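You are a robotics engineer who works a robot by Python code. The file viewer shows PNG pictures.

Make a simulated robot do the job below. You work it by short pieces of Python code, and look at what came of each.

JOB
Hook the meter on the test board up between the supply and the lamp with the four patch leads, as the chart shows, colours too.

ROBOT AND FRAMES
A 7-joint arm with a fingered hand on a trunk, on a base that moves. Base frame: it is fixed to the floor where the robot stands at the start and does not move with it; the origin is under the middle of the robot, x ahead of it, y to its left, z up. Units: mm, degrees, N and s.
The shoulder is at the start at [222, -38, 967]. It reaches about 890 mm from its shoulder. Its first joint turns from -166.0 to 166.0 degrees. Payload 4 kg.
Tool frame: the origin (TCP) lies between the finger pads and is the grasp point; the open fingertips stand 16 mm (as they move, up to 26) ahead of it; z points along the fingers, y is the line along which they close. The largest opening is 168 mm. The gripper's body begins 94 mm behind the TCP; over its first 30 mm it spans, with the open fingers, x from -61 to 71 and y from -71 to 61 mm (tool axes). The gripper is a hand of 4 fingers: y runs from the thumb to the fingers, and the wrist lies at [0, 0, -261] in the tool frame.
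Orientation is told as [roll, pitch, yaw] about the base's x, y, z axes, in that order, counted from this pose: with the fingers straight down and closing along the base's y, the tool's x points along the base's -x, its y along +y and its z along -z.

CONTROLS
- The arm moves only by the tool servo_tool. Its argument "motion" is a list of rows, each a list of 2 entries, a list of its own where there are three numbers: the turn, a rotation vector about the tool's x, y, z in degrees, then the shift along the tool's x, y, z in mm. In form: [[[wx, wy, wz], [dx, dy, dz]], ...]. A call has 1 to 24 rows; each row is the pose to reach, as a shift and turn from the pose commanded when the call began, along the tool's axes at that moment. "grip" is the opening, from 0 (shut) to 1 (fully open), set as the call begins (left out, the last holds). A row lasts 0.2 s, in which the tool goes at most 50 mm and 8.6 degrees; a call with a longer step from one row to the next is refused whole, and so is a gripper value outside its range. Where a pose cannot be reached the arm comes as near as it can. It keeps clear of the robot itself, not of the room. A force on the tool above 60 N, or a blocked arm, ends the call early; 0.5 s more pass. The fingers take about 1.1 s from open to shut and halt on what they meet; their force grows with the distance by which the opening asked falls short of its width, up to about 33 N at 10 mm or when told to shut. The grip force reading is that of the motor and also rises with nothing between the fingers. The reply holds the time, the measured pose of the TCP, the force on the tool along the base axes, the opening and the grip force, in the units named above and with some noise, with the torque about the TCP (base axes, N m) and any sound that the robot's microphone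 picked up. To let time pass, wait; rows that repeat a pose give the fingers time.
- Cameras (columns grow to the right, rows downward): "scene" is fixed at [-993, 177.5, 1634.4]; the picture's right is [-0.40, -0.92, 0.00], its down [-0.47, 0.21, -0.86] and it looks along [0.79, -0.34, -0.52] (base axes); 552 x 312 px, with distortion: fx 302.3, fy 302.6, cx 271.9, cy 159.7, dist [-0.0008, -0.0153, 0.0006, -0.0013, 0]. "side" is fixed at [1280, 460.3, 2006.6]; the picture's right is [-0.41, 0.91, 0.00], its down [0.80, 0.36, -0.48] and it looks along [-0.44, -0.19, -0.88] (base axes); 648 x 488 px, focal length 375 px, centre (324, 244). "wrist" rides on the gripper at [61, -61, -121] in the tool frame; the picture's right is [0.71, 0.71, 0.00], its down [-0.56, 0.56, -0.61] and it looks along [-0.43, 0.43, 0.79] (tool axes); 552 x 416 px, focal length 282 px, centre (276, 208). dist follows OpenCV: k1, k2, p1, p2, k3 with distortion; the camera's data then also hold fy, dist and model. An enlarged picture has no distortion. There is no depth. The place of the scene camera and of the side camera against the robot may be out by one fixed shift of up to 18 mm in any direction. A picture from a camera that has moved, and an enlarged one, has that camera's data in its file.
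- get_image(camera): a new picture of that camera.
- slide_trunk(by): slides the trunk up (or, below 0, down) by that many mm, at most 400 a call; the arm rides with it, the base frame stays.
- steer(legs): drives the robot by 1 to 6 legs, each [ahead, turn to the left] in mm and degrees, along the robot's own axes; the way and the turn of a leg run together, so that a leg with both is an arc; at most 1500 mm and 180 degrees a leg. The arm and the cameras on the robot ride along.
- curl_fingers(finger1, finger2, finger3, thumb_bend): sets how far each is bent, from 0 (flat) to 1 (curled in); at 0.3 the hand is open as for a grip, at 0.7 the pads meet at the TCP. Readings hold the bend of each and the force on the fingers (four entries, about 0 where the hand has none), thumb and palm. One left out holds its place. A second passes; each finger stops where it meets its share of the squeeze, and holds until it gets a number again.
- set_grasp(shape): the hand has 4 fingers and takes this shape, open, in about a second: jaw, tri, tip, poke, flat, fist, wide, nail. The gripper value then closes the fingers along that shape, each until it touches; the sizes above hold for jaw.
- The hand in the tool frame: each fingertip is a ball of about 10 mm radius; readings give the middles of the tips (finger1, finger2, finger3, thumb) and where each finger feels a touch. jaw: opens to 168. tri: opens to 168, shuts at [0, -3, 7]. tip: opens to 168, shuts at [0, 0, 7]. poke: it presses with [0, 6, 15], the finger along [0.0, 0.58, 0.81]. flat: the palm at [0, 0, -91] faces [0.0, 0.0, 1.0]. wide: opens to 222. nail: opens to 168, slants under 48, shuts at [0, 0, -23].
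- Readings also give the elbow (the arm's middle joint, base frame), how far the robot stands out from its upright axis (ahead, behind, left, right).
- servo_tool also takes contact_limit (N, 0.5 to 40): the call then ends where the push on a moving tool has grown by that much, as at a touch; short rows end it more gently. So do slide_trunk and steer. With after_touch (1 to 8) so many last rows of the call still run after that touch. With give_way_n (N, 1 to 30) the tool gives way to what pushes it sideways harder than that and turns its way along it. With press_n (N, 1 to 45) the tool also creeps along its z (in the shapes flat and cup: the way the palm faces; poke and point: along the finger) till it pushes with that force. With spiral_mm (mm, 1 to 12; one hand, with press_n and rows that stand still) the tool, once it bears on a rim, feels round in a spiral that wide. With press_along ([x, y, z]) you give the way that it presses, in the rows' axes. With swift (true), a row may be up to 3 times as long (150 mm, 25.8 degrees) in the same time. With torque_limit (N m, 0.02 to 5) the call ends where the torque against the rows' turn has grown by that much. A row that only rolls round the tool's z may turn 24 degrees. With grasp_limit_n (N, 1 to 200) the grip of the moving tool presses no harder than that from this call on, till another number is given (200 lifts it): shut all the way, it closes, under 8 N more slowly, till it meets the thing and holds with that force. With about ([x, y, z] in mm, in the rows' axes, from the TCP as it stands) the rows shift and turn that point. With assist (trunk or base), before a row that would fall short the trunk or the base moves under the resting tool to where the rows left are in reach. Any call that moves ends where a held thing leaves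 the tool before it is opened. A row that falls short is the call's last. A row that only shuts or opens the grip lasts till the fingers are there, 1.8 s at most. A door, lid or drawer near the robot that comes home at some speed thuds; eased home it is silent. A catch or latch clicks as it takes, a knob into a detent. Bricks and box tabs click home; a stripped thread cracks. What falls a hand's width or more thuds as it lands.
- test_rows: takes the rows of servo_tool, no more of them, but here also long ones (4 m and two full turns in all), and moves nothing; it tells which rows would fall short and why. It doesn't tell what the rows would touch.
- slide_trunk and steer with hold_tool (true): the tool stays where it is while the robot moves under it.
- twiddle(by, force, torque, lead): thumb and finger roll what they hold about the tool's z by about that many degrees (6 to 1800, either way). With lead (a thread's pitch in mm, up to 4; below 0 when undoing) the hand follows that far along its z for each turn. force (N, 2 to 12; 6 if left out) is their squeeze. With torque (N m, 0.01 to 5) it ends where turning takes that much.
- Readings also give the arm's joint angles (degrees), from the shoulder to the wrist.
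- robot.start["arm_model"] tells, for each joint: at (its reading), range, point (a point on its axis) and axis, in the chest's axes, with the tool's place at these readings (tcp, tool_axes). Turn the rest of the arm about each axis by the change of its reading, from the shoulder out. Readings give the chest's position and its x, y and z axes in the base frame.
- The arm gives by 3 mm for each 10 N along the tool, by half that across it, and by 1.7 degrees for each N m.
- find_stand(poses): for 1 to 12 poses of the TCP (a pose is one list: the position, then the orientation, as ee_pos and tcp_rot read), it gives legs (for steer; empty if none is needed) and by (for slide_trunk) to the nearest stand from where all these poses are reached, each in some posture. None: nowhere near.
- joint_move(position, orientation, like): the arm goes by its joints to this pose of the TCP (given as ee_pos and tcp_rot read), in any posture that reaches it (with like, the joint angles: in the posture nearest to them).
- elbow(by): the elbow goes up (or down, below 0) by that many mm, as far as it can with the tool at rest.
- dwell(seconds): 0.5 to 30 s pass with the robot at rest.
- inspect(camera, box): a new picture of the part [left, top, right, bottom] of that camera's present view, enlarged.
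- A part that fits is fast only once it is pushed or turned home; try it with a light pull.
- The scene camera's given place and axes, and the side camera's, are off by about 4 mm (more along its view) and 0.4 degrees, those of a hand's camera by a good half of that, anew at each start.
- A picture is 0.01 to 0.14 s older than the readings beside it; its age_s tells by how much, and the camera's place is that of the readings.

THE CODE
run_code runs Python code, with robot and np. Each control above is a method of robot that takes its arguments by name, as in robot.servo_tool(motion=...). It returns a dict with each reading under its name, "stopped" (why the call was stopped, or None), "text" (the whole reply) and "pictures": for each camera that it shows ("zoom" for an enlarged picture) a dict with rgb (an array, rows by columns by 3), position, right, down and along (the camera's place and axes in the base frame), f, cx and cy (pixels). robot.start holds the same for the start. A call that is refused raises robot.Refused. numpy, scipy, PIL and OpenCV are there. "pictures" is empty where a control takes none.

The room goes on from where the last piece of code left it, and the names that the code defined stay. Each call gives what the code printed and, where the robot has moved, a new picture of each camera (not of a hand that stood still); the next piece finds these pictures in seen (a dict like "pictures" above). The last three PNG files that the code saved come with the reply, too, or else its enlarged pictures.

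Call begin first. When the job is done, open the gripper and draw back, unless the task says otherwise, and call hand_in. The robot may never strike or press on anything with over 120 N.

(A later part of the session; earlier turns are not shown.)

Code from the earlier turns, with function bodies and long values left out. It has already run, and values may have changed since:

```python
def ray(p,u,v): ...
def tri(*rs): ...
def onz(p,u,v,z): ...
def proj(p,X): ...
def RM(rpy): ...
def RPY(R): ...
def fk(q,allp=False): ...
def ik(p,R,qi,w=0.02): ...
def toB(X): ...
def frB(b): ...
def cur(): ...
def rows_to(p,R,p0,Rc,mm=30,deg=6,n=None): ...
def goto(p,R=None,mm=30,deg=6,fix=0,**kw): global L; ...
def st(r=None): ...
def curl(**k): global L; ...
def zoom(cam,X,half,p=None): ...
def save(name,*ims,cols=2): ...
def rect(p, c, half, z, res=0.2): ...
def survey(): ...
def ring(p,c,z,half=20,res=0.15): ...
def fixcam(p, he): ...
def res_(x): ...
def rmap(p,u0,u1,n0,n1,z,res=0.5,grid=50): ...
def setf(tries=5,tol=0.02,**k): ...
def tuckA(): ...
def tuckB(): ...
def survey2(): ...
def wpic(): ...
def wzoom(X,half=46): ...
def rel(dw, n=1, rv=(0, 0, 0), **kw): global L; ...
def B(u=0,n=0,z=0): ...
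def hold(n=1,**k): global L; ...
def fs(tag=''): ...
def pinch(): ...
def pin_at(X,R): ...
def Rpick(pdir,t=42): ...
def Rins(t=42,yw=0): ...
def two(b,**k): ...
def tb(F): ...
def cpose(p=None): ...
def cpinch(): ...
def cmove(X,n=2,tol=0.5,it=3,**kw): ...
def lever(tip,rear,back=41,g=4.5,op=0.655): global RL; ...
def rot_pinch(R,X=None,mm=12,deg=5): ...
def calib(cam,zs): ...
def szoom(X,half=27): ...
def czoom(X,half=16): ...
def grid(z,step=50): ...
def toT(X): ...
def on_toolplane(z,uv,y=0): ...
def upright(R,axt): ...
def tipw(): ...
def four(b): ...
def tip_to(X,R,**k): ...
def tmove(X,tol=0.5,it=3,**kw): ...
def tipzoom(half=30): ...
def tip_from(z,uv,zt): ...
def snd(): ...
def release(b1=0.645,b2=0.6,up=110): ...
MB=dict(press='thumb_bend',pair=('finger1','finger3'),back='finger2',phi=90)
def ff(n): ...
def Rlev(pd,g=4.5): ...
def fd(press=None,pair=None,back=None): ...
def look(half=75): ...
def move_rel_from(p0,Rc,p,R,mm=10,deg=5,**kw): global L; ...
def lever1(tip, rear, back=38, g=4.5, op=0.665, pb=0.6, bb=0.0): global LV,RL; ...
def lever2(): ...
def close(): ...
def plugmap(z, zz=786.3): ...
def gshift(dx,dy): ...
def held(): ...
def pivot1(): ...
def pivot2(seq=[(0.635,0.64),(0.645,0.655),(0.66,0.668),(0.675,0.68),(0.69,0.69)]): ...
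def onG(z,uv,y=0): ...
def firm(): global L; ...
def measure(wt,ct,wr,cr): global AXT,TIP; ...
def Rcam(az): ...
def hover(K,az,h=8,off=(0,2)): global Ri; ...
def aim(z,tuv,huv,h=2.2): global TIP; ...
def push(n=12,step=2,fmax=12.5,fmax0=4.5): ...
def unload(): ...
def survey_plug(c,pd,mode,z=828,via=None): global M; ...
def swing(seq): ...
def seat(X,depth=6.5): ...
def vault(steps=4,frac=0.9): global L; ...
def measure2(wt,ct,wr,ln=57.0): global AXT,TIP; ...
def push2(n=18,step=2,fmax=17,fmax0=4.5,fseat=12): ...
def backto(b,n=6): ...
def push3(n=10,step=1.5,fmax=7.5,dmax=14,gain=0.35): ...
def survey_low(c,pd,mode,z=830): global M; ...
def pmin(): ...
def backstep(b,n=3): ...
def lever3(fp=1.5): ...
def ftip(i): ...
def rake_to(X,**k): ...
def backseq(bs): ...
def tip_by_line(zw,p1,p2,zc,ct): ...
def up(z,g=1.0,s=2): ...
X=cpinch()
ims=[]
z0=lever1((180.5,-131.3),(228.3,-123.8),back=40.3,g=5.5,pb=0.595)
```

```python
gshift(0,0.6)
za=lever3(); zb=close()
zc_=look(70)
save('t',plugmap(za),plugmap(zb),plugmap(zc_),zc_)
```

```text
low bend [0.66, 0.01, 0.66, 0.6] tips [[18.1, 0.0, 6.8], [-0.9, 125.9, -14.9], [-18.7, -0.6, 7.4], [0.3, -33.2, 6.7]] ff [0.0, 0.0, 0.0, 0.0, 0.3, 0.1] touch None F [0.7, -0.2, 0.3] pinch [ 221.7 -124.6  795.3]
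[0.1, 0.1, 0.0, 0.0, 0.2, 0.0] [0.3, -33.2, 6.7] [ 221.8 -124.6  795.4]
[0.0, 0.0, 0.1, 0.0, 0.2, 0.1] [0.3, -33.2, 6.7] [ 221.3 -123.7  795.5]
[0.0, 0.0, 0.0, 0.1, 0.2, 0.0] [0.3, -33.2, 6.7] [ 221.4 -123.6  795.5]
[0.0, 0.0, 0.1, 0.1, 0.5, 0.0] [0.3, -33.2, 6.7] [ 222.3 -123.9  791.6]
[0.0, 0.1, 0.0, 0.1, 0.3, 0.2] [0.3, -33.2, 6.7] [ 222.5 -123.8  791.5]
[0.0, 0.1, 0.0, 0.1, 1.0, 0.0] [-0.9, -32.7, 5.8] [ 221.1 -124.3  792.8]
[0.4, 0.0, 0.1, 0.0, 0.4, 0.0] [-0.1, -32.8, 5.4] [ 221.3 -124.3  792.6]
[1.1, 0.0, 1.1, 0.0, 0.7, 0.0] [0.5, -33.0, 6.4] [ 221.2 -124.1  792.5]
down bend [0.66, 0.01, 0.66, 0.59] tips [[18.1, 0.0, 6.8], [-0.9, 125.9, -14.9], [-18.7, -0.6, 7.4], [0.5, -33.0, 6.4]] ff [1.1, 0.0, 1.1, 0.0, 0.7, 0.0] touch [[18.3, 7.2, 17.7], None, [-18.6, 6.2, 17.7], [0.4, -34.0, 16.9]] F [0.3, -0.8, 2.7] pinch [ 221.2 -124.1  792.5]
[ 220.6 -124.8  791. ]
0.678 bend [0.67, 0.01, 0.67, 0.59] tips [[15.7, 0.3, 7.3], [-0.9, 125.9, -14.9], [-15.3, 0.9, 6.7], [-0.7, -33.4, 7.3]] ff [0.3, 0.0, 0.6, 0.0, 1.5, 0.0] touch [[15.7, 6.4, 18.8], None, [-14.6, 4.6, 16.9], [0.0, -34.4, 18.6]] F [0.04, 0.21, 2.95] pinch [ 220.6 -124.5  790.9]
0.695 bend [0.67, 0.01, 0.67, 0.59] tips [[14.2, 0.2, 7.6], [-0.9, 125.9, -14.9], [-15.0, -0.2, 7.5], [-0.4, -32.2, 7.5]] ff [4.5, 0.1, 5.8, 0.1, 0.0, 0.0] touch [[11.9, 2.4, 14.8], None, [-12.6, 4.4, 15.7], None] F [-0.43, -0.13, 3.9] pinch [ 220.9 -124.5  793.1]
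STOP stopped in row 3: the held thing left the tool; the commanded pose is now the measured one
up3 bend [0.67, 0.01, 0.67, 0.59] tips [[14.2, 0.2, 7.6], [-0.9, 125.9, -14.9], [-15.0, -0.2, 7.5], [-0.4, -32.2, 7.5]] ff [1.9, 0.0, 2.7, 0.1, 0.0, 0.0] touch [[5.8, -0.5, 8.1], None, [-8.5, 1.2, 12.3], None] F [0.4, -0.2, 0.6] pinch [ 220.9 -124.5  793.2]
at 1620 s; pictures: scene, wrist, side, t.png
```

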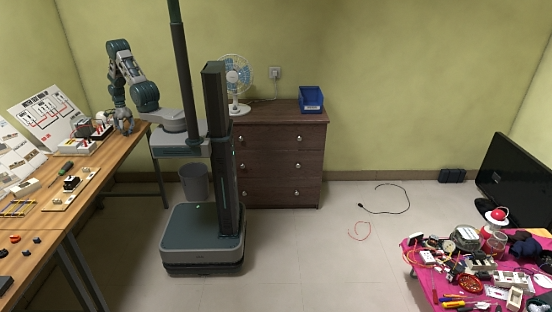

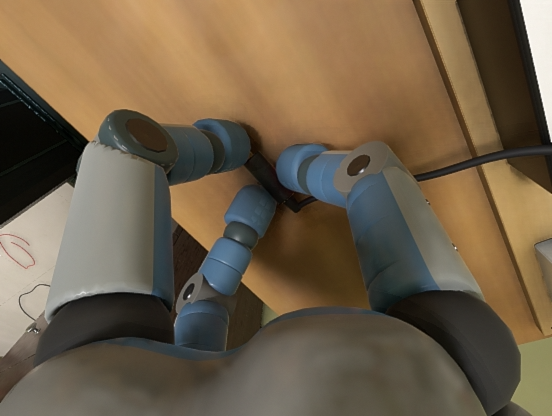

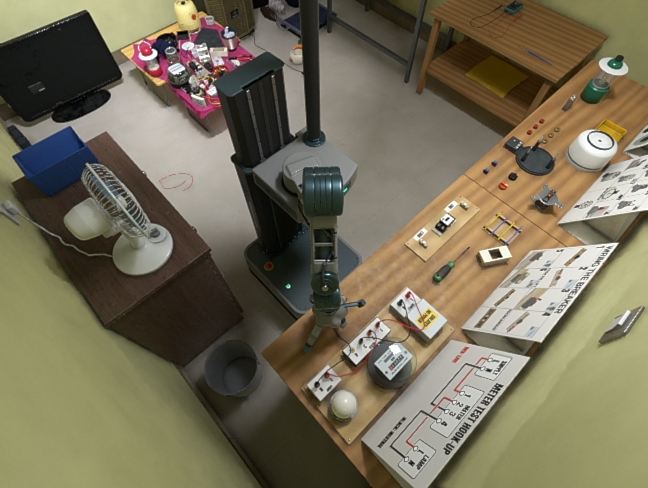

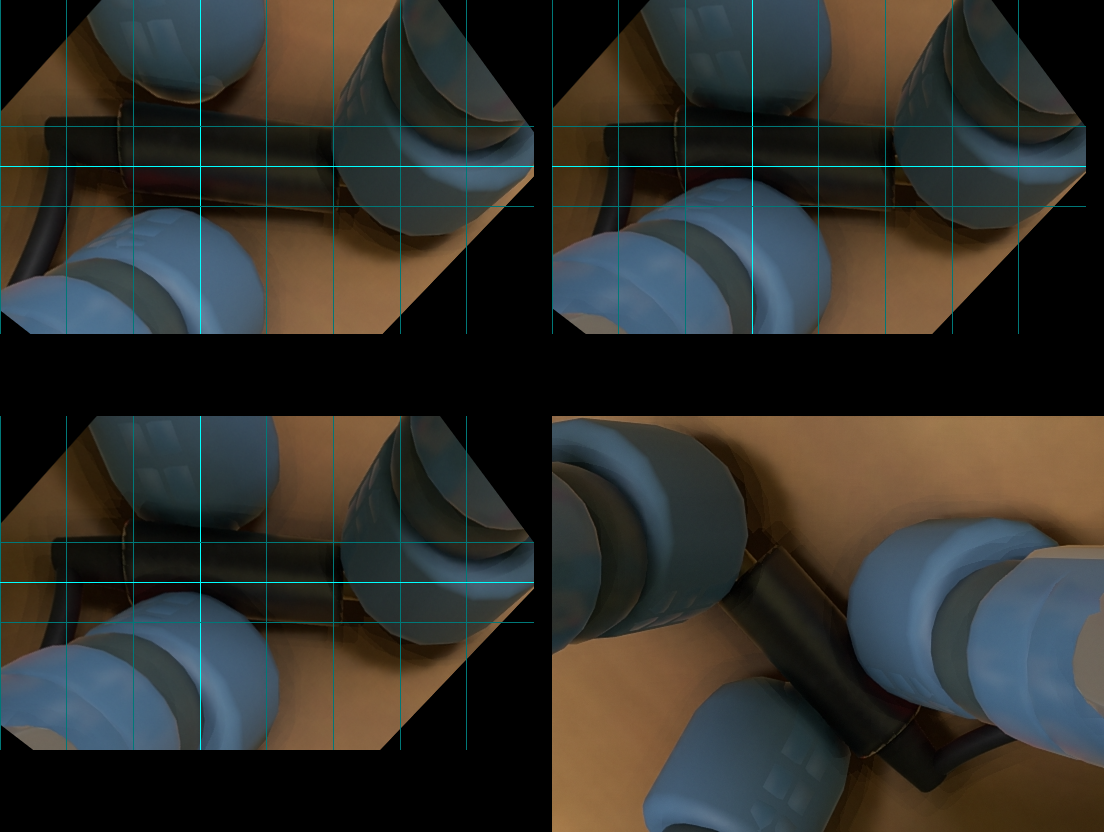

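```python
rel(B(0,0,5),3);fs()
z_a=look(70)
rel(B(0,0,7),3); curl(**fd(pair=0.70));fs()
z_b=look(70)
save('t',z_a,z_b,czoom(pinch()+B(0,0,-5),10))
```

```text
bend [0.67, 0.01, 0.67, 0.59] tips [[14.2, 0.2, 7.6], [-0.9, 125.9, -14.9], [-15.0, -0.2, 7.5], [-0.4, -32.2, 7.5]] ff [1.7, 0.0, 1.6, 0.1, 0.0, 0.0] touch [[5.5, -0.8, 8.4], None, [-6.5, 0.1, 7.9], None] F [0.7, 0.0, -0.4] pinch [ 221.5 -123.9  798.2]
 bend [0.68, 0.01, 0.67, 0.59] tips [[13.1, 0.7, 8.0], [-0.9, 125.9, -14.9], [-13.5, 0.8, 8.3], [-0.4, -32.2, 7.5]] ff [3.7, 0.1, 3.8, 0.1, 0.1, 0.0] touch [[4.8, 0.0, 8.3], None, [-6.2, 0.0, 8.0], None] F [0.01, -0.05, -0.26] pinch [ 221.3 -124.7  803.8]
at 1623 s; pictures: scene, wrist, side, t.png
```

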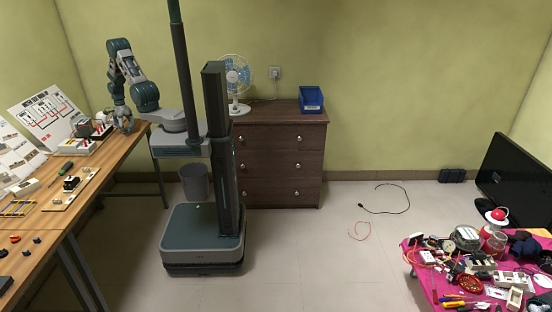

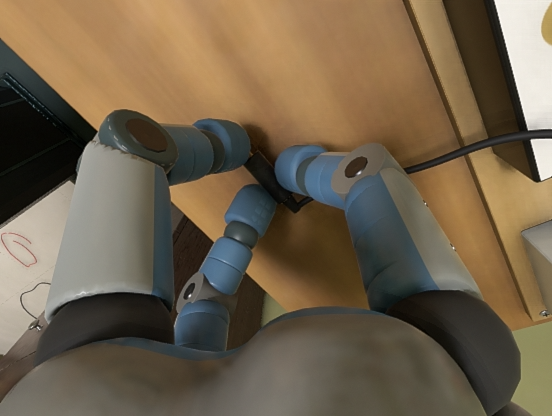

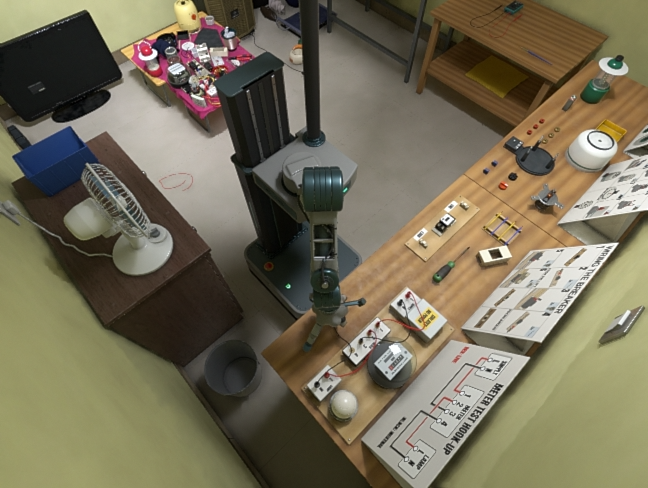

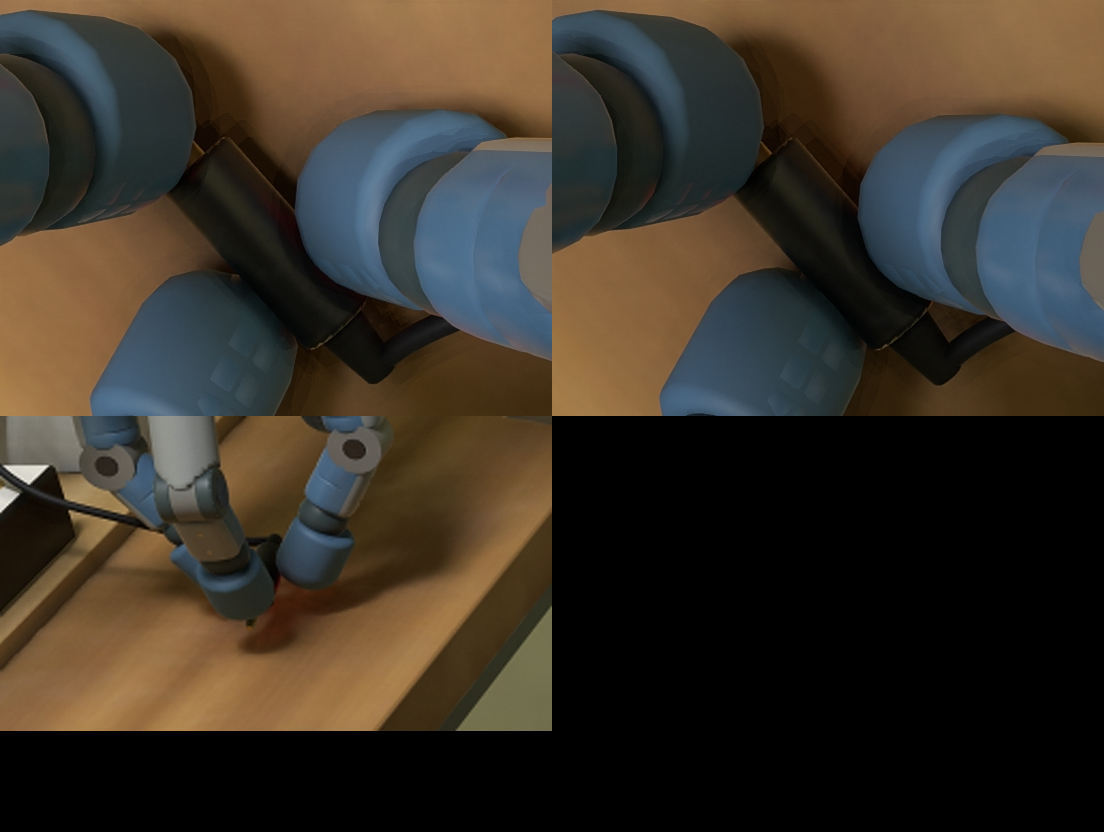

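```python
rot_pinch(Rlev(198,0),frB([223,-122,811]));fs();st()
ims=[look(70)]
for b in (0.603,0.613,0.62):
    curl(**fd(press=b));fs(b)
    if pmin()<2.6: break
ims.append(look(70))
save('t',*ims,czoom(pinch()+B(0,0,-5),10))
```

```text
bend [0.68, 0.01, 0.67, 0.59] tips [[13.1, 0.7, 8.0], [-0.9, 125.9, -14.9], [-13.5, 0.8, 8.3], [-0.4, -32.2, 7.5]] ff [3.7, 0.1, 3.7, 0.0, 0.0, 0.0] touch [[4.8, -0.1, 8.4], None, [-6.3, 0.2, 7.5], None] F [0.3, -0.2, -0.4] pinch [ 222.7 -122.7  811.4]
B [ 222.7 -122.7  818.4] rot [-0.1, -0.1, -94.7] F [0.3, -0.2, -0.4] q [17.8, 20.7, 28.6, 125.1, 0.1, 26.5, 33.6]
0.603 bend [0.68, 0.01, 0.67, 0.6] tips [[13.1, 0.7, 8.0], [-0.9, 125.9, -14.9], [-13.5, 0.8, 8.3], [0.9, -29.3, 7.5]] ff [3.7, 0.1, 3.7, 0.0, 0.0, 0.0] touch [[5.2, -0.2, 10.0], None, [-5.8, -0.4, 7.9], None] F [0.25, 0.15, -0.34] pinch [ 223.1 -122.9  811.4]
0.613 bend [0.68, 0.01, 0.67, 0.61] tips [[12.8, 0.8, 9.2], [-0.9, 125.9, -14.9], [-13.5, 0.8, 8.3], [0.5, -27.8, 6.7]] ff [3.7, 0.1, 3.8, 0.1, 0.7, 0.0] touch [[5.5, -0.3, 9.2], None, [-5.9, 0.8, 9.6], [0.0, -21.9, 12.2]] F [-0.16, -0.12, -0.18] pinch [ 223.1 -122.9  811.4]
0.62 bend [0.68, 0.01, 0.67, 0.63] tips [[12.8, 0.8, 9.2], [-0.9, 125.9, -14.9], [-13.5, 0.8, 8.3], [-0.4, -23.9, 7.2]] ff [3.5, 0.1, 3.5, 0.1, 0.5, 0.0] touch [[5.6, 0.4, 8.7], None, [-6.7, 0.1, 9.7], [1.0, -19.6, 14.0]] F [0.0, 0.2, -0.31] pinch [ 223.1 -122.9  811.4]
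at 1627 s; pictures: scene, wrist, side, t.png
```

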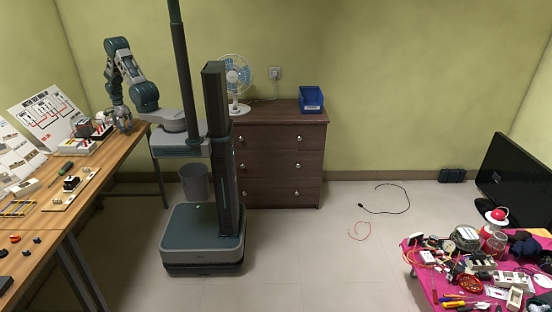

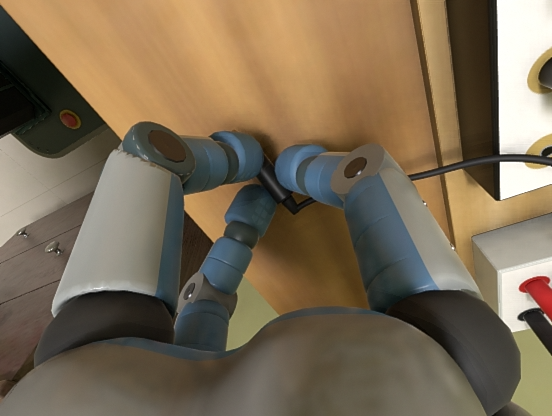

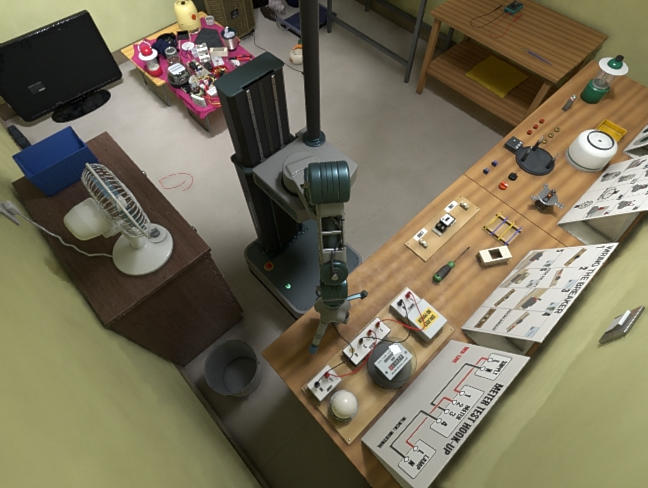

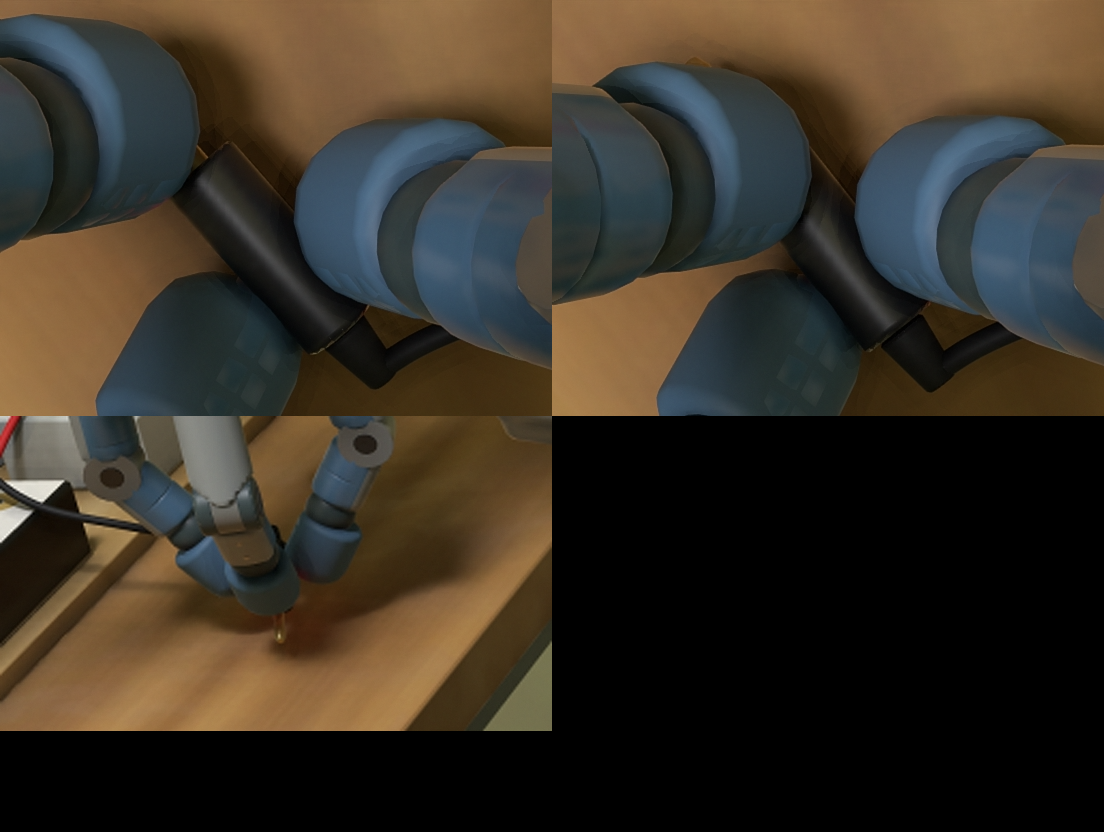

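```python
ok=backseq([0.27,0.28,0.42,0.46,0.50,0.53,0.555,0.575,0.59])
ims=[look(70)]
if ok:
    rel(B(0,0,6),2)
    ok=backseq([0.605,0.618,0.628,0.638,0.648])
ims.append(look(70));fs(ok)
save('t',*ims,czoom(pinch()+B(0,0,-5),10))
```

```text
0.27 [0.68, 0.15, 0.67, 0.62] [3.6, 0.0, 3.7, 0.1, 0.4, 0.0] [12.8, 0.8, 9.2] [-0.4, 111.9, -4.0] [-13.5, 0.8, 8.3]
0.28 [0.68, 0.26, 0.67, 0.62] [3.5, 0.0, 3.6, 0.0, 0.2, 0.0] [12.8, 0.8, 9.2] [1.0, 99.1, 4.0] [-13.5, 0.8, 8.3]
0.42 [0.68, 0.3, 0.67, 0.62] [3.7, 0.0, 3.7, 0.1, 0.3, 0.0] [12.8, 0.8, 9.2] [-0.1, 94.1, 6.3] [-13.5, 0.8, 8.3]
0.46 [0.68, 0.35, 0.67, 0.62] [3.6, 0.1, 3.6, 0.1, 0.3, 0.0] [12.8, 0.8, 9.2] [-0.2, 82.6, 9.0] [-13.5, 0.8, 8.3]
0.5 [0.68, 0.41, 0.67, 0.62] [3.8, 0.1, 3.7, 0.0, 0.1, 0.0] [12.8, 0.8, 9.2] [-0.5, 71.1, 11.3] [-13.5, 0.8, 8.3]
0.53 [0.68, 0.46, 0.67, 0.62] [3.6, 0.0, 3.7, 0.0, 0.1, 0.1] [12.8, 0.8, 9.2] [0.1, 58.3, 10.7] [-13.5, 0.8, 8.3]
0.555 [0.68, 0.5, 0.67, 0.62] [3.7, 0.0, 3.6, 0.0, 0.2, 0.1] [12.8, 0.8, 9.2] [-0.1, 50.1, 10.1] [-13.5, 0.8, 8.3]
0.575 [0.68, 0.55, 0.67, 0.62] [3.7, 0.0, 3.6, 0.1, 0.2, 0.1] [12.8, 0.8, 9.2] [-0.4, 41.5, 9.5] [-13.5, 0.8, 8.3]
0.59 [0.68, 0.59, 0.67, 0.62] [3.8, 0.0, 3.8, 0.0, 0.2, 0.0] [12.8, 0.8, 9.2] [-0.2, 32.6, 6.4] [-13.5, 0.8, 8.3]
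0.605 [0.68, 0.6, 0.67, 0.62] [3.6, 0.0, 3.7, 0.0, 0.2, 0.0] [12.8, -0.3, 7.5] [0.4, 30.7, 6.3] [-13.4, 0.6, 8.0]
0.618 [0.68, 0.61, 0.67, 0.62] [3.7, 0.0, 3.8, 0.0, 0.2, 0.0] [13.5, -0.6, 9.1] [-0.2, 28.8, 5.8] [-13.4, 0.6, 8.0]
0.628 [0.68, 0.62, 0.67, 0.62] [3.5, 0.3, 3.5, 0.0, 0.1, 0.1] [12.9, -0.4, 8.2] [0.3, 26.5, 6.3] [-13.4, 0.6, 8.0]
0.638 [0.68, 0.63, 0.67, 0.62] [3.5, 1.0, 3.4, 0.0, 0.0, 0.0] [12.9, -0.4, 8.2] [-0.3, 23.9, 7.7] [-13.4, 0.6, 8.0]
0.648 [0.68, 0.65, 0.67, 0.62] [3.5, 0.7, 3.6, 0.1, 0.0, 0.0] [12.9, -0.4, 8.2] [-0.1, 21.1, 5.8] [-13.4, 0.6, 8.0]
True bend [0.68, 0.65, 0.67, 0.62] tips [[12.9, -0.4, 8.2], [-0.1, 21.1, 5.8], [-13.4, 0.6, 8.0], [-0.1, -26.9, 6.5]] ff [3.5, 0.7, 3.6, 0.1, 0.0, 0.0] touch [[5.2, -0.1, 7.8], [-0.3, 17.2, -0.1], [-6.2, 0.5, 7.6], None] F [-0.04, -0.18, -0.22] pinch [ 221.5 -121.3  817.6]
at 1640 s; pictures: scene, wrist, side, t.png
```

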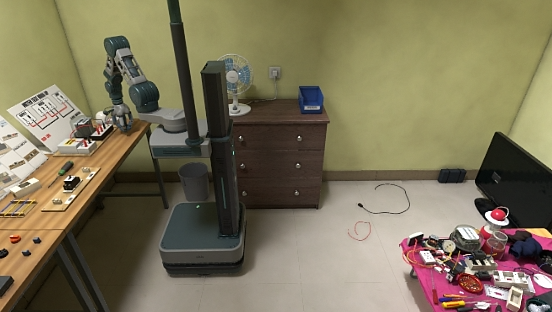

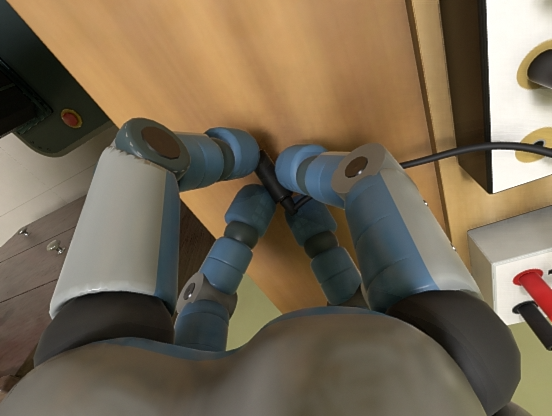

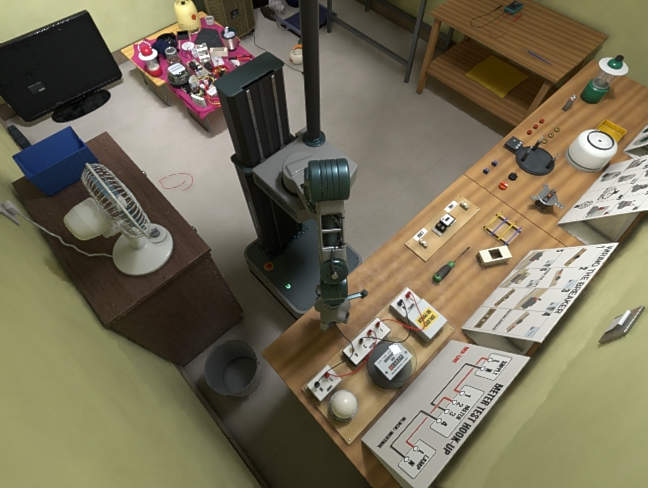

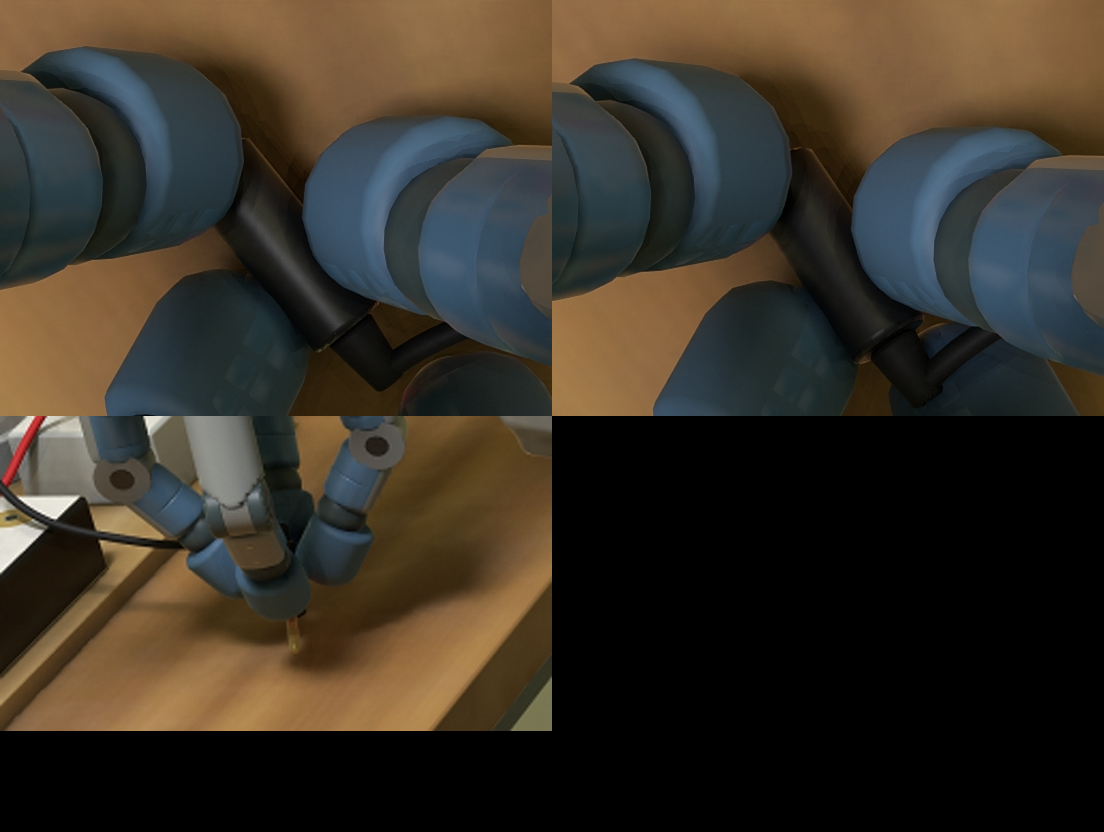

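```python
ims=[]
for i,(a,b) in enumerate([(0.632,0.655),(0.643,0.66),(0.653,0.665),(0.663,0.67),(0.672,0.675),(0.68,0.68),(0.687,0.686)]):
    curl(**fd(press=a,back=b));fs((a,b))
    if i==1: rel(B(0,0,4),2)
    if i in (1,3,6): ims.append(look(70))
    if pmin()<2.2: print('weak');break
save('t',*ims,czoom(pinch()+B(0,0,-5),10))
```

```text
(0.632, 0.655) bend [0.68, 0.65, 0.67, 0.63] tips [[12.9, -0.4, 8.2], [-0.3, 19.8, 7.1], [-13.4, 0.6, 8.0], [-0.1, -23.8, 6.8]] ff [3.7, 0.7, 3.7, 0.1, 0.1, 0.0] touch [[4.7, -0.2, 8.5], [-0.4, 16.8, 0.1], [-6.6, 0.0, 8.1], None] F [-0.08, -0.22, -0.08] pinch [ 221.5 -121.3  817.6]
(0.643, 0.66) bend [0.68, 0.66, 0.67, 0.64] tips [[12.9, -0.4, 8.2], [0.2, 18.0, 7.6], [-13.4, 0.6, 8.0], [-0.2, -22.8, 7.3]] ff [3.6, 1.2, 3.7, 0.0, 0.1, 0.1] touch [[5.5, 0.4, 8.3], [0.4, 13.4, 2.0], [-6.5, 0.3, 7.9], None] F [-0.09, -0.33, -0.29] pinch [ 221.5 -121.3  817.6]
(0.653, 0.665) bend [0.68, 0.65, 0.67, 0.65] tips [[12.9, -0.4, 8.2], [-0.5, 20.3, 6.4], [-13.4, 0.6, 8.0], [-0.2, -19.4, 7.3]] ff [3.6, 0.4, 3.7, 0.1, 0.2, 0.0] touch [[5.6, 0.1, 7.4], [-1.5, 16.5, -0.7], [-6.1, -0.2, 8.1], None] F [-0.13, -0.08, -0.26] pinch [ 223.4 -121.4  821.8]
(0.663, 0.67) bend [0.68, 0.66, 0.67, 0.66] tips [[12.9, -0.4, 8.2], [-0.3, 17.9, 9.3], [-13.4, 0.6, 8.0], [-0.3, -17.5, 6.9]] ff [3.5, 2.0, 3.8, 0.0, 0.2, 0.0] touch [[4.4, -0.1, 8.0], [-0.3, 11.9, 4.8], [-5.5, 0.3, 8.3], None] F [-0.09, -0.1, 0.18] pinch [ 223.4 -121.4  821.8]
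(0.672, 0.675) bend [0.68, 0.66, 0.67, 0.68] tips [[12.9, -0.4, 8.2], [-0.7, 17.3, 6.8], [-13.4, 0.6, 8.0], [0.0, -14.7, 7.3]] ff [3.6, 3.2, 3.6, 0.0, 1.9, 0.0] touch [[4.8, 0.3, 8.2], [0.4, 9.6, 7.1], [-6.7, 0.6, 8.1], [0.4, -9.2, 11.3]] F [-0.45, 0.09, 0.11] pinch [ 223.4 -121.4  821.8]
(0.68, 0.68) bend [0.68, 0.66, 0.68, 0.68] tips [[11.8, -0.1, 8.2], [-0.4, 17.0, 7.1], [-12.9, -0.3, 8.0], [-0.3, -11.3, 5.6]] ff [3.0, 1.6, 3.0, 0.0, 2.7, 0.1] touch [[5.5, 0.7, 7.8], [-0.6, 9.2, 4.4], [-6.2, -1.0, 8.5], [0.2, -3.6, 6.7]] F [-0.14, -0.02, -0.12] pinch [ 223.4 -121.4  821.8]
(0.687, 0.686) bend [0.68, 0.67, 0.68, 0.68] tips [[11.8, -0.1, 8.2], [-0.4, 15.1, 7.0], [-12.9, -0.3, 8.0], [-0.1, -14.9, 7.4]] ff [3.8, 3.3, 4.0, 0.0, 0.1, 0.1] touch [[5.0, -0.2, 7.9], [-0.8, 8.2, 4.6], [-5.6, -0.4, 8.5], None] F [-0.34, 0.17, 0.13] pinch [ 223.4 -121.4  821.8]
at 1648 s; pictures: scene, wrist, side, t.png
```

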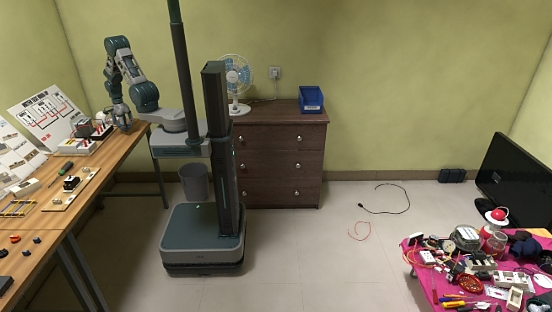

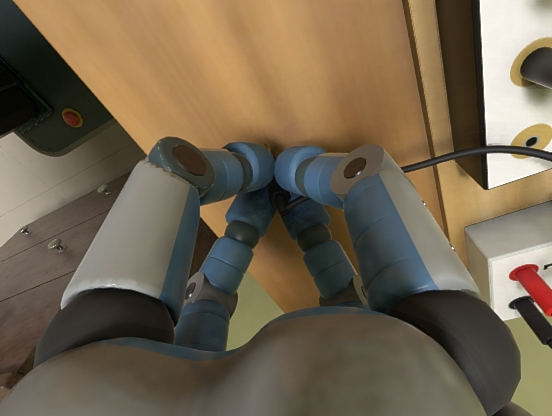

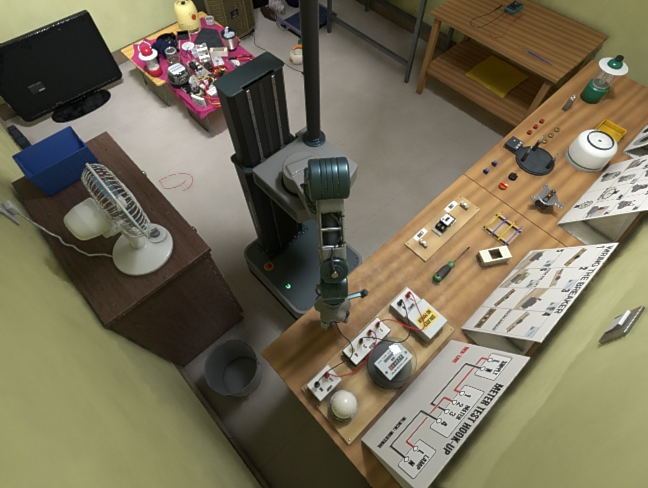

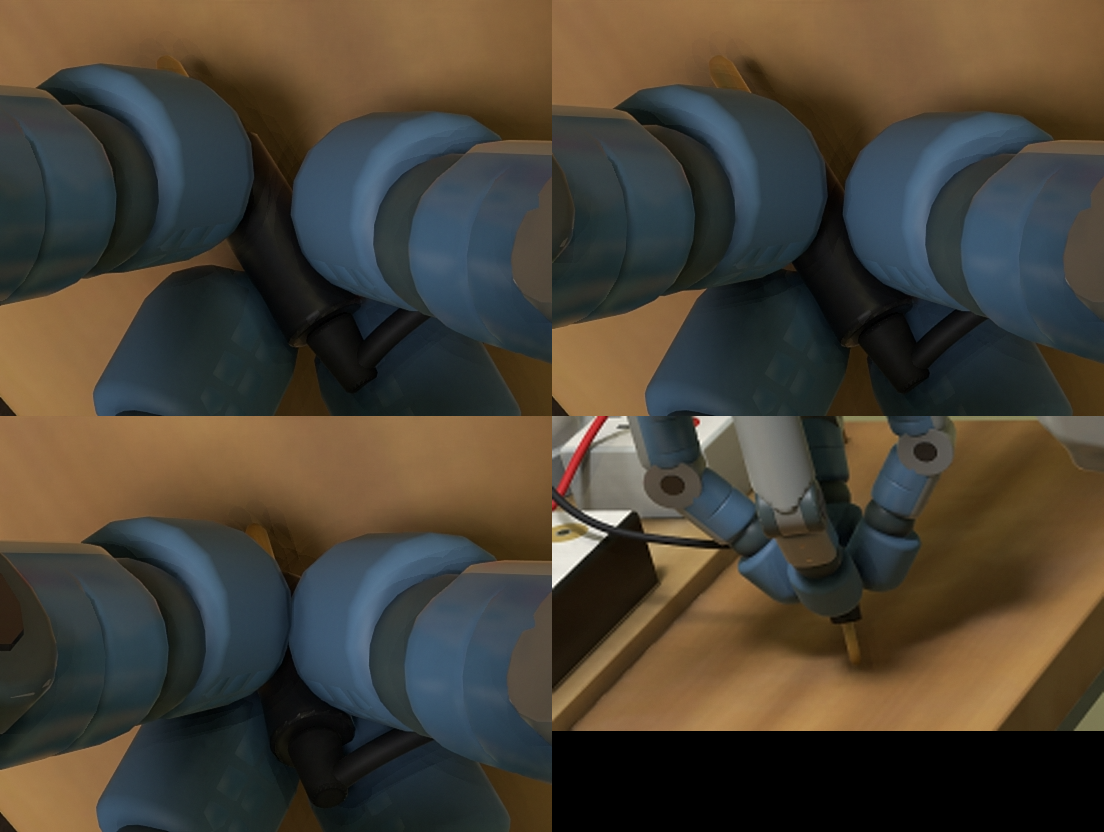

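```python
rel(B(0,0,2),1)
four(0.695);fs()
rel(B(0,0,8),3);fs()
firm()
zw=wzoom(pinch()+B(0,0,-5),70); zc=czoom(pinch()+B(0,0,-5),9)
save('t',zw,zc)
```

```text
bend [0.68, 0.68, 0.68, 0.68] tips [[13.0, -0.3, 6.6], [-0.1, 14.0, 8.3], [-12.9, -0.3, 8.0], [-0.8, -13.9, 7.1]] ff [2.8, 3.0, 2.3, 0.0, 1.2, 0.0] touch [[5.2, 0.4, 6.4], [0.2, 7.1, 5.2], [-6.0, 0.0, 7.0], [-0.3, -4.9, 8.4]] F [-0.3, 0.18, -0.24] pinch [ 222.  -121.7  824.3]
 bend [0.68, 0.67, 0.68, 0.7] tips [[12.6, 0.0, 8.8], [-0.1, 14.0, 8.3], [-12.5, -0.8, 7.5], [-0.1, -11.5, 7.7]] ff [3.2, 4.3, 3.0, 0.0, 5.8, 0.0] touch [[6.2, 0.0, 7.8], [0.2, 7.2, 7.6], [-5.9, -0.4, 7.6], [-0.5, -5.4, 8.6]] F [-0.6, -0.4, -0.2] pinch [ 222.3 -123.4  831.8]
 bend [0.68, 0.67, 0.68, 0.68] tips [[12.6, -0.3, 7.8], [-0.4, 14.1, 9.6], [-13.2, 0.8, 7.8], [0.6, -12.5, 6.2]] ff [2.8, 7.0, 3.2, 0.0, 6.3, 0.1] touch [[6.2, 0.0, 7.9], [-0.5, 7.0, 8.5], [-5.3, -0.7, 7.8], [0.0, -4.7, 7.9]] F [0.14, 0.09, -0.11] pinch [ 222.4 -123.4  831.8]
 bend [0.67, 0.67, 0.68, 0.7] tips [[13.1, -0.4, 9.2], [-0.2, 13.3, 8.1], [-13.6, -0.3, 8.4], [0.6, -10.2, 8.5]] ff [7.1, 7.6, 7.5, 0.1, 7.7, 0.1] touch [[5.6, 0.2, 9.3], [0.2, 6.5, 7.7], [-6.2, 0.1, 9.0], [0.0, -4.3, 8.4]] F [0.19, -0.11, 0.0] pinch [ 222.4 -123.4  831.8]
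at 1654 s; pictures: scene, wrist, side, t.png
```

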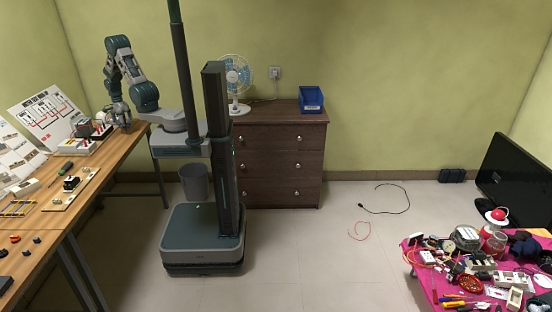

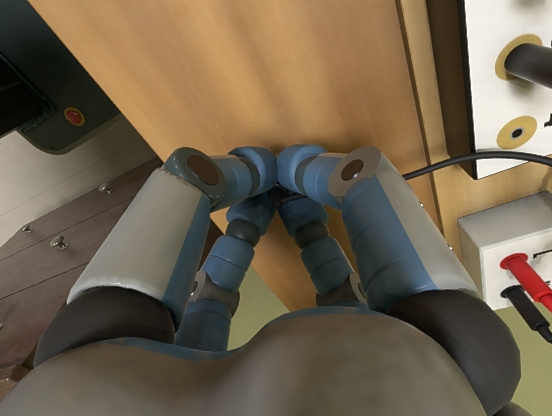

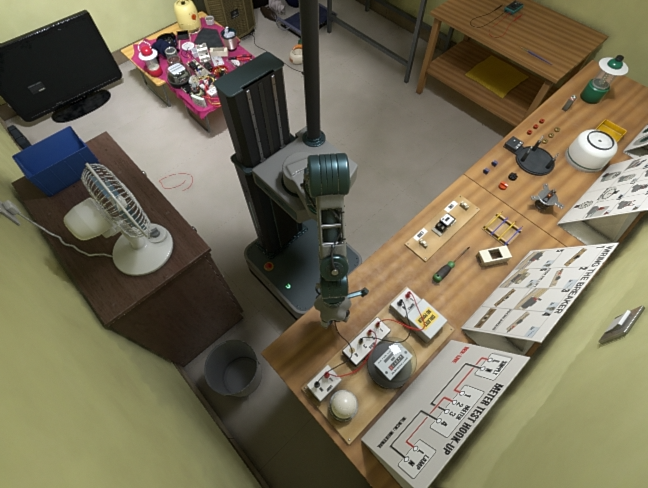

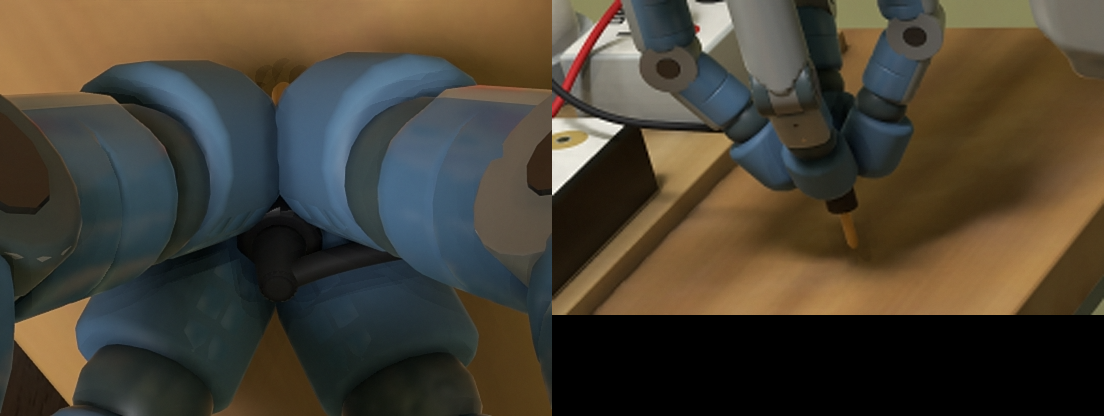

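```python
rot_pinch(Rcam(153),frB([228,-120,885]),mm=10);fs()
rot_pinch(Rcam(170),frB([245,-85,890]),mm=10,deg=4);fs();st()
zw=wzoom(pinch()+B(0,0,-5),70); zc=czoom(pinch()+B(0,0,-5),9)
zs=szoom(frB([290,0,830]),50)
save('t',zw,zc,zs,czoom(frB([270,0,850]),24))
```

```text
bend [0.68, 0.67, 0.68, 0.69] tips [[12.6, -0.8, 6.8], [-0.2, 13.3, 8.1], [-12.4, -0.2, 6.9], [-0.1, -11.7, 6.5]] ff [6.8, 8.7, 7.1, 0.1, 11.1, 0.0] touch [[6.1, 0.9, 5.9], [-0.5, 8.3, 7.7], [-6.4, 0.5, 6.8], [-0.2, -4.2, 7.4]] F [0.5, -0.8, -0.2] pinch [ 227.4 -119.3  885.3]
 bend [0.68, 0.67, 0.68, 0.69] tips [[12.6, -0.8, 6.8], [-0.2, 13.3, 8.1], [-12.4, -0.2, 6.9], [-0.1, -11.7, 6.5]] ff [6.8, 8.7, 7.0, 0.0, 10.9, 0.0] touch [[5.9, 0.2, 6.6], [0.2, 7.0, 7.5], [-6.2, 0.4, 6.6], [0.4, -4.2, 6.7]] F [-0.7, 0.2, -0.7] pinch [246.1 -83.7 891. ]
B [246.1 -83.7 898. ] rot [0.2, -0.2, -78.1] F [-0.7, 0.2, -0.7] q [20.5, 15.8, 21.8, 113.8, 0.5, 44.2, 19.0]
at 1657 s; pictures: scene, wrist, side, t.png
```

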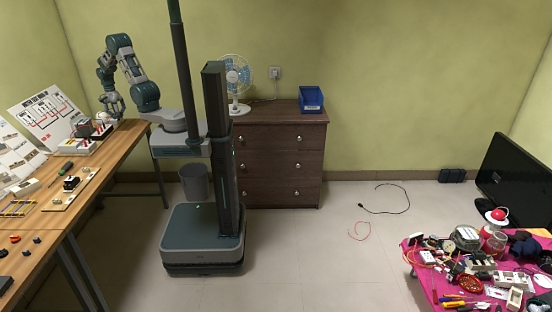

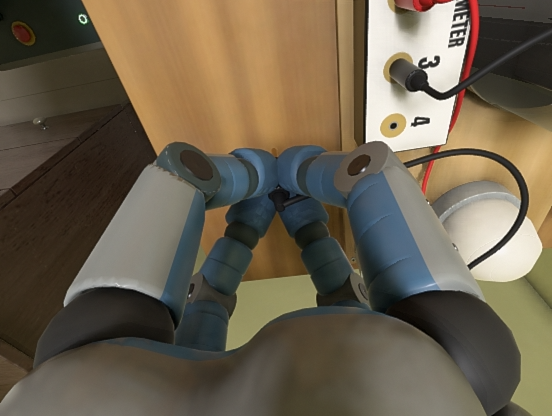

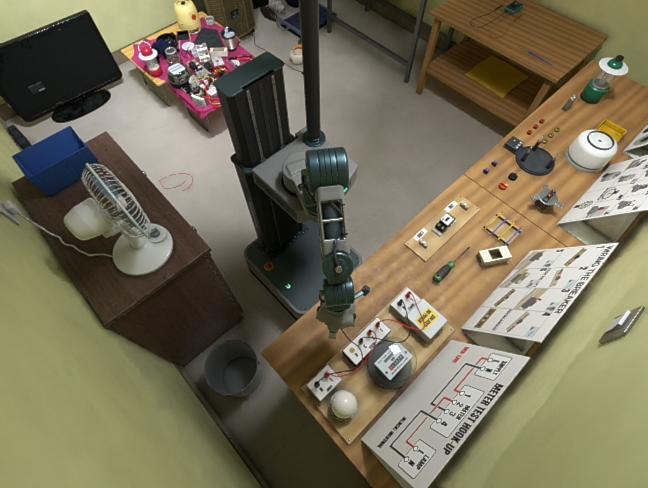

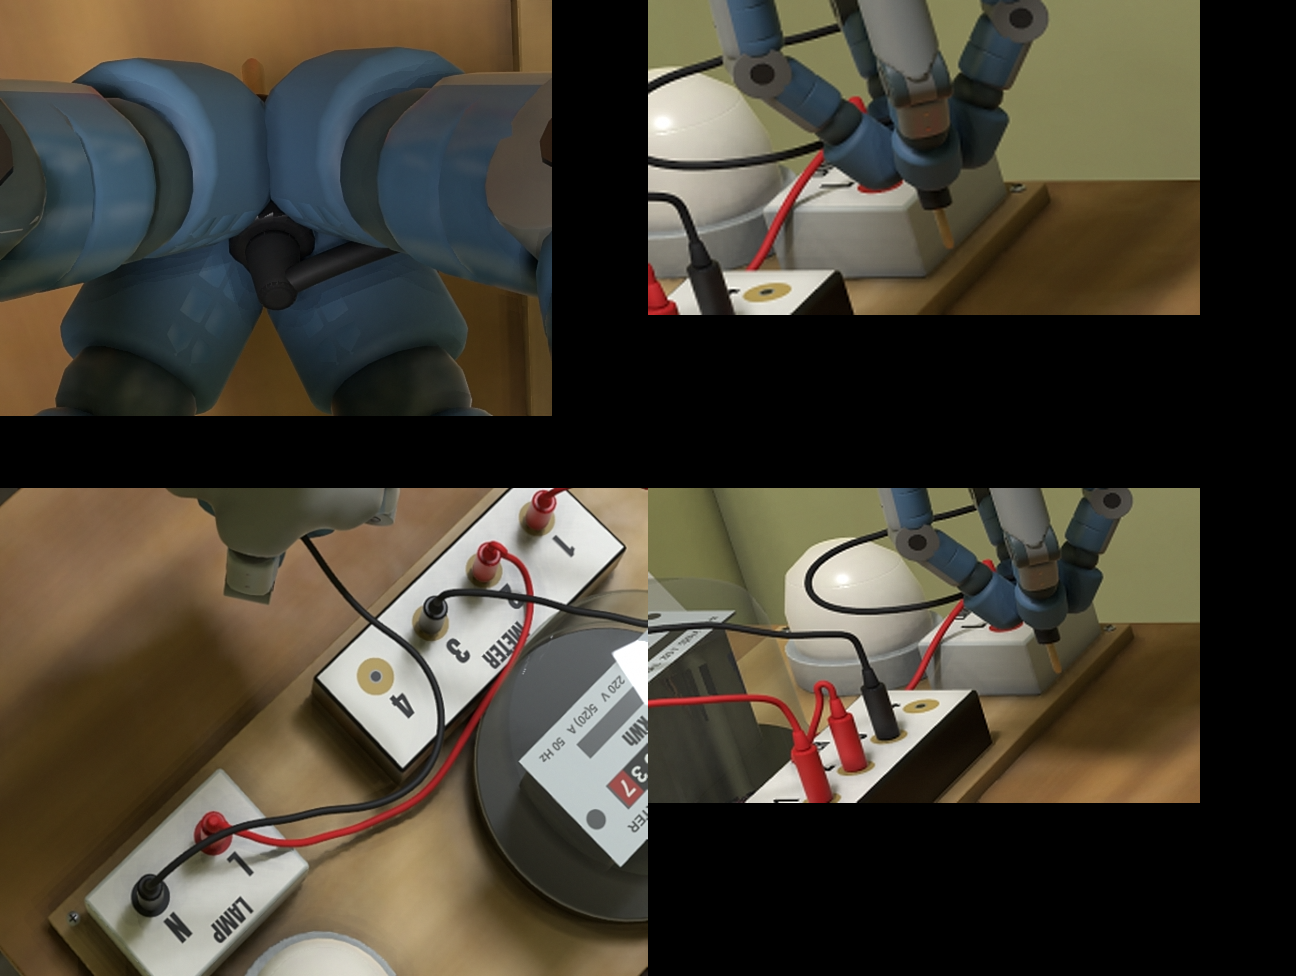

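```python
measure2((252,66),(302,248),(277,292))
print(toB(tipw()))
K='M4'
rot_pinch(Rcam(181),frB([252,-55,893]),mm=10,deg=4);fs();st()
z0=hover(K,181,h=10,off=(2,0))
```

```text
tip [-0.2 -2.7 49.3] [0.1, 0.1] rear [-0.7  2.8 -7.5] axis [ 0.7 -9.7 99.5] at pinch [-0.5  1.4  7.5]
front in scene [288.9 206.2] tip [301.5 248.2]
[242.6 -86.7 847.7]
 bend [0.68, 0.67, 0.68, 0.69] tips [[12.6, -0.8, 6.8], [-0.2, 13.3, 8.1], [-12.4, -0.2, 6.9], [-0.1, -11.7, 6.5]] ff [7.0, 8.7, 6.9, 0.1, 11.0, 0.1] touch [[5.9, 0.4, 6.9], [-0.1, 7.5, 7.3], [-6.4, 0.4, 7.1], [-0.5, -4.1, 6.9]] F [1.2, 0.7, -0.2] pinch [253.1 -56.1 891.7]
B [253.1 -56.1 898.7] rot [0.1, 0.3, -67.1] F [1.2, 0.7, -0.2] q [21.9, 12.6, 25.9, 106.7, -0.4, 47.2, 10.2]
 bend [0.68, 0.67, 0.68, 0.69] tips [[12.6, -0.8, 6.8], [-0.2, 13.3, 8.1], [-12.4, -0.2, 6.9], [-0.1, -11.7, 6.5]] ff [6.9, 8.6, 7.0, 0.0, 11.2, 0.0] touch [[5.8, -0.2, 6.7], [0.6, 8.9, 7.4], [-5.3, -0.3, 6.5], [0.0, -4.3, 7.8]] F [-0.4, -0.3, -1.2] pinch [252.   -1.8 875.9]
B [251.5  -2.3 882.9] rot [5.7, -0.4, -67.0] F [-0.4, -0.3, -1.2] q [19.1, 10.7, 32.3, 100.3, 2.7, 42.0, 12.9]
[274.1 207.8] [269.4 124.3]
at 1661 s; pictures: scene, wrist, side, t.png
```

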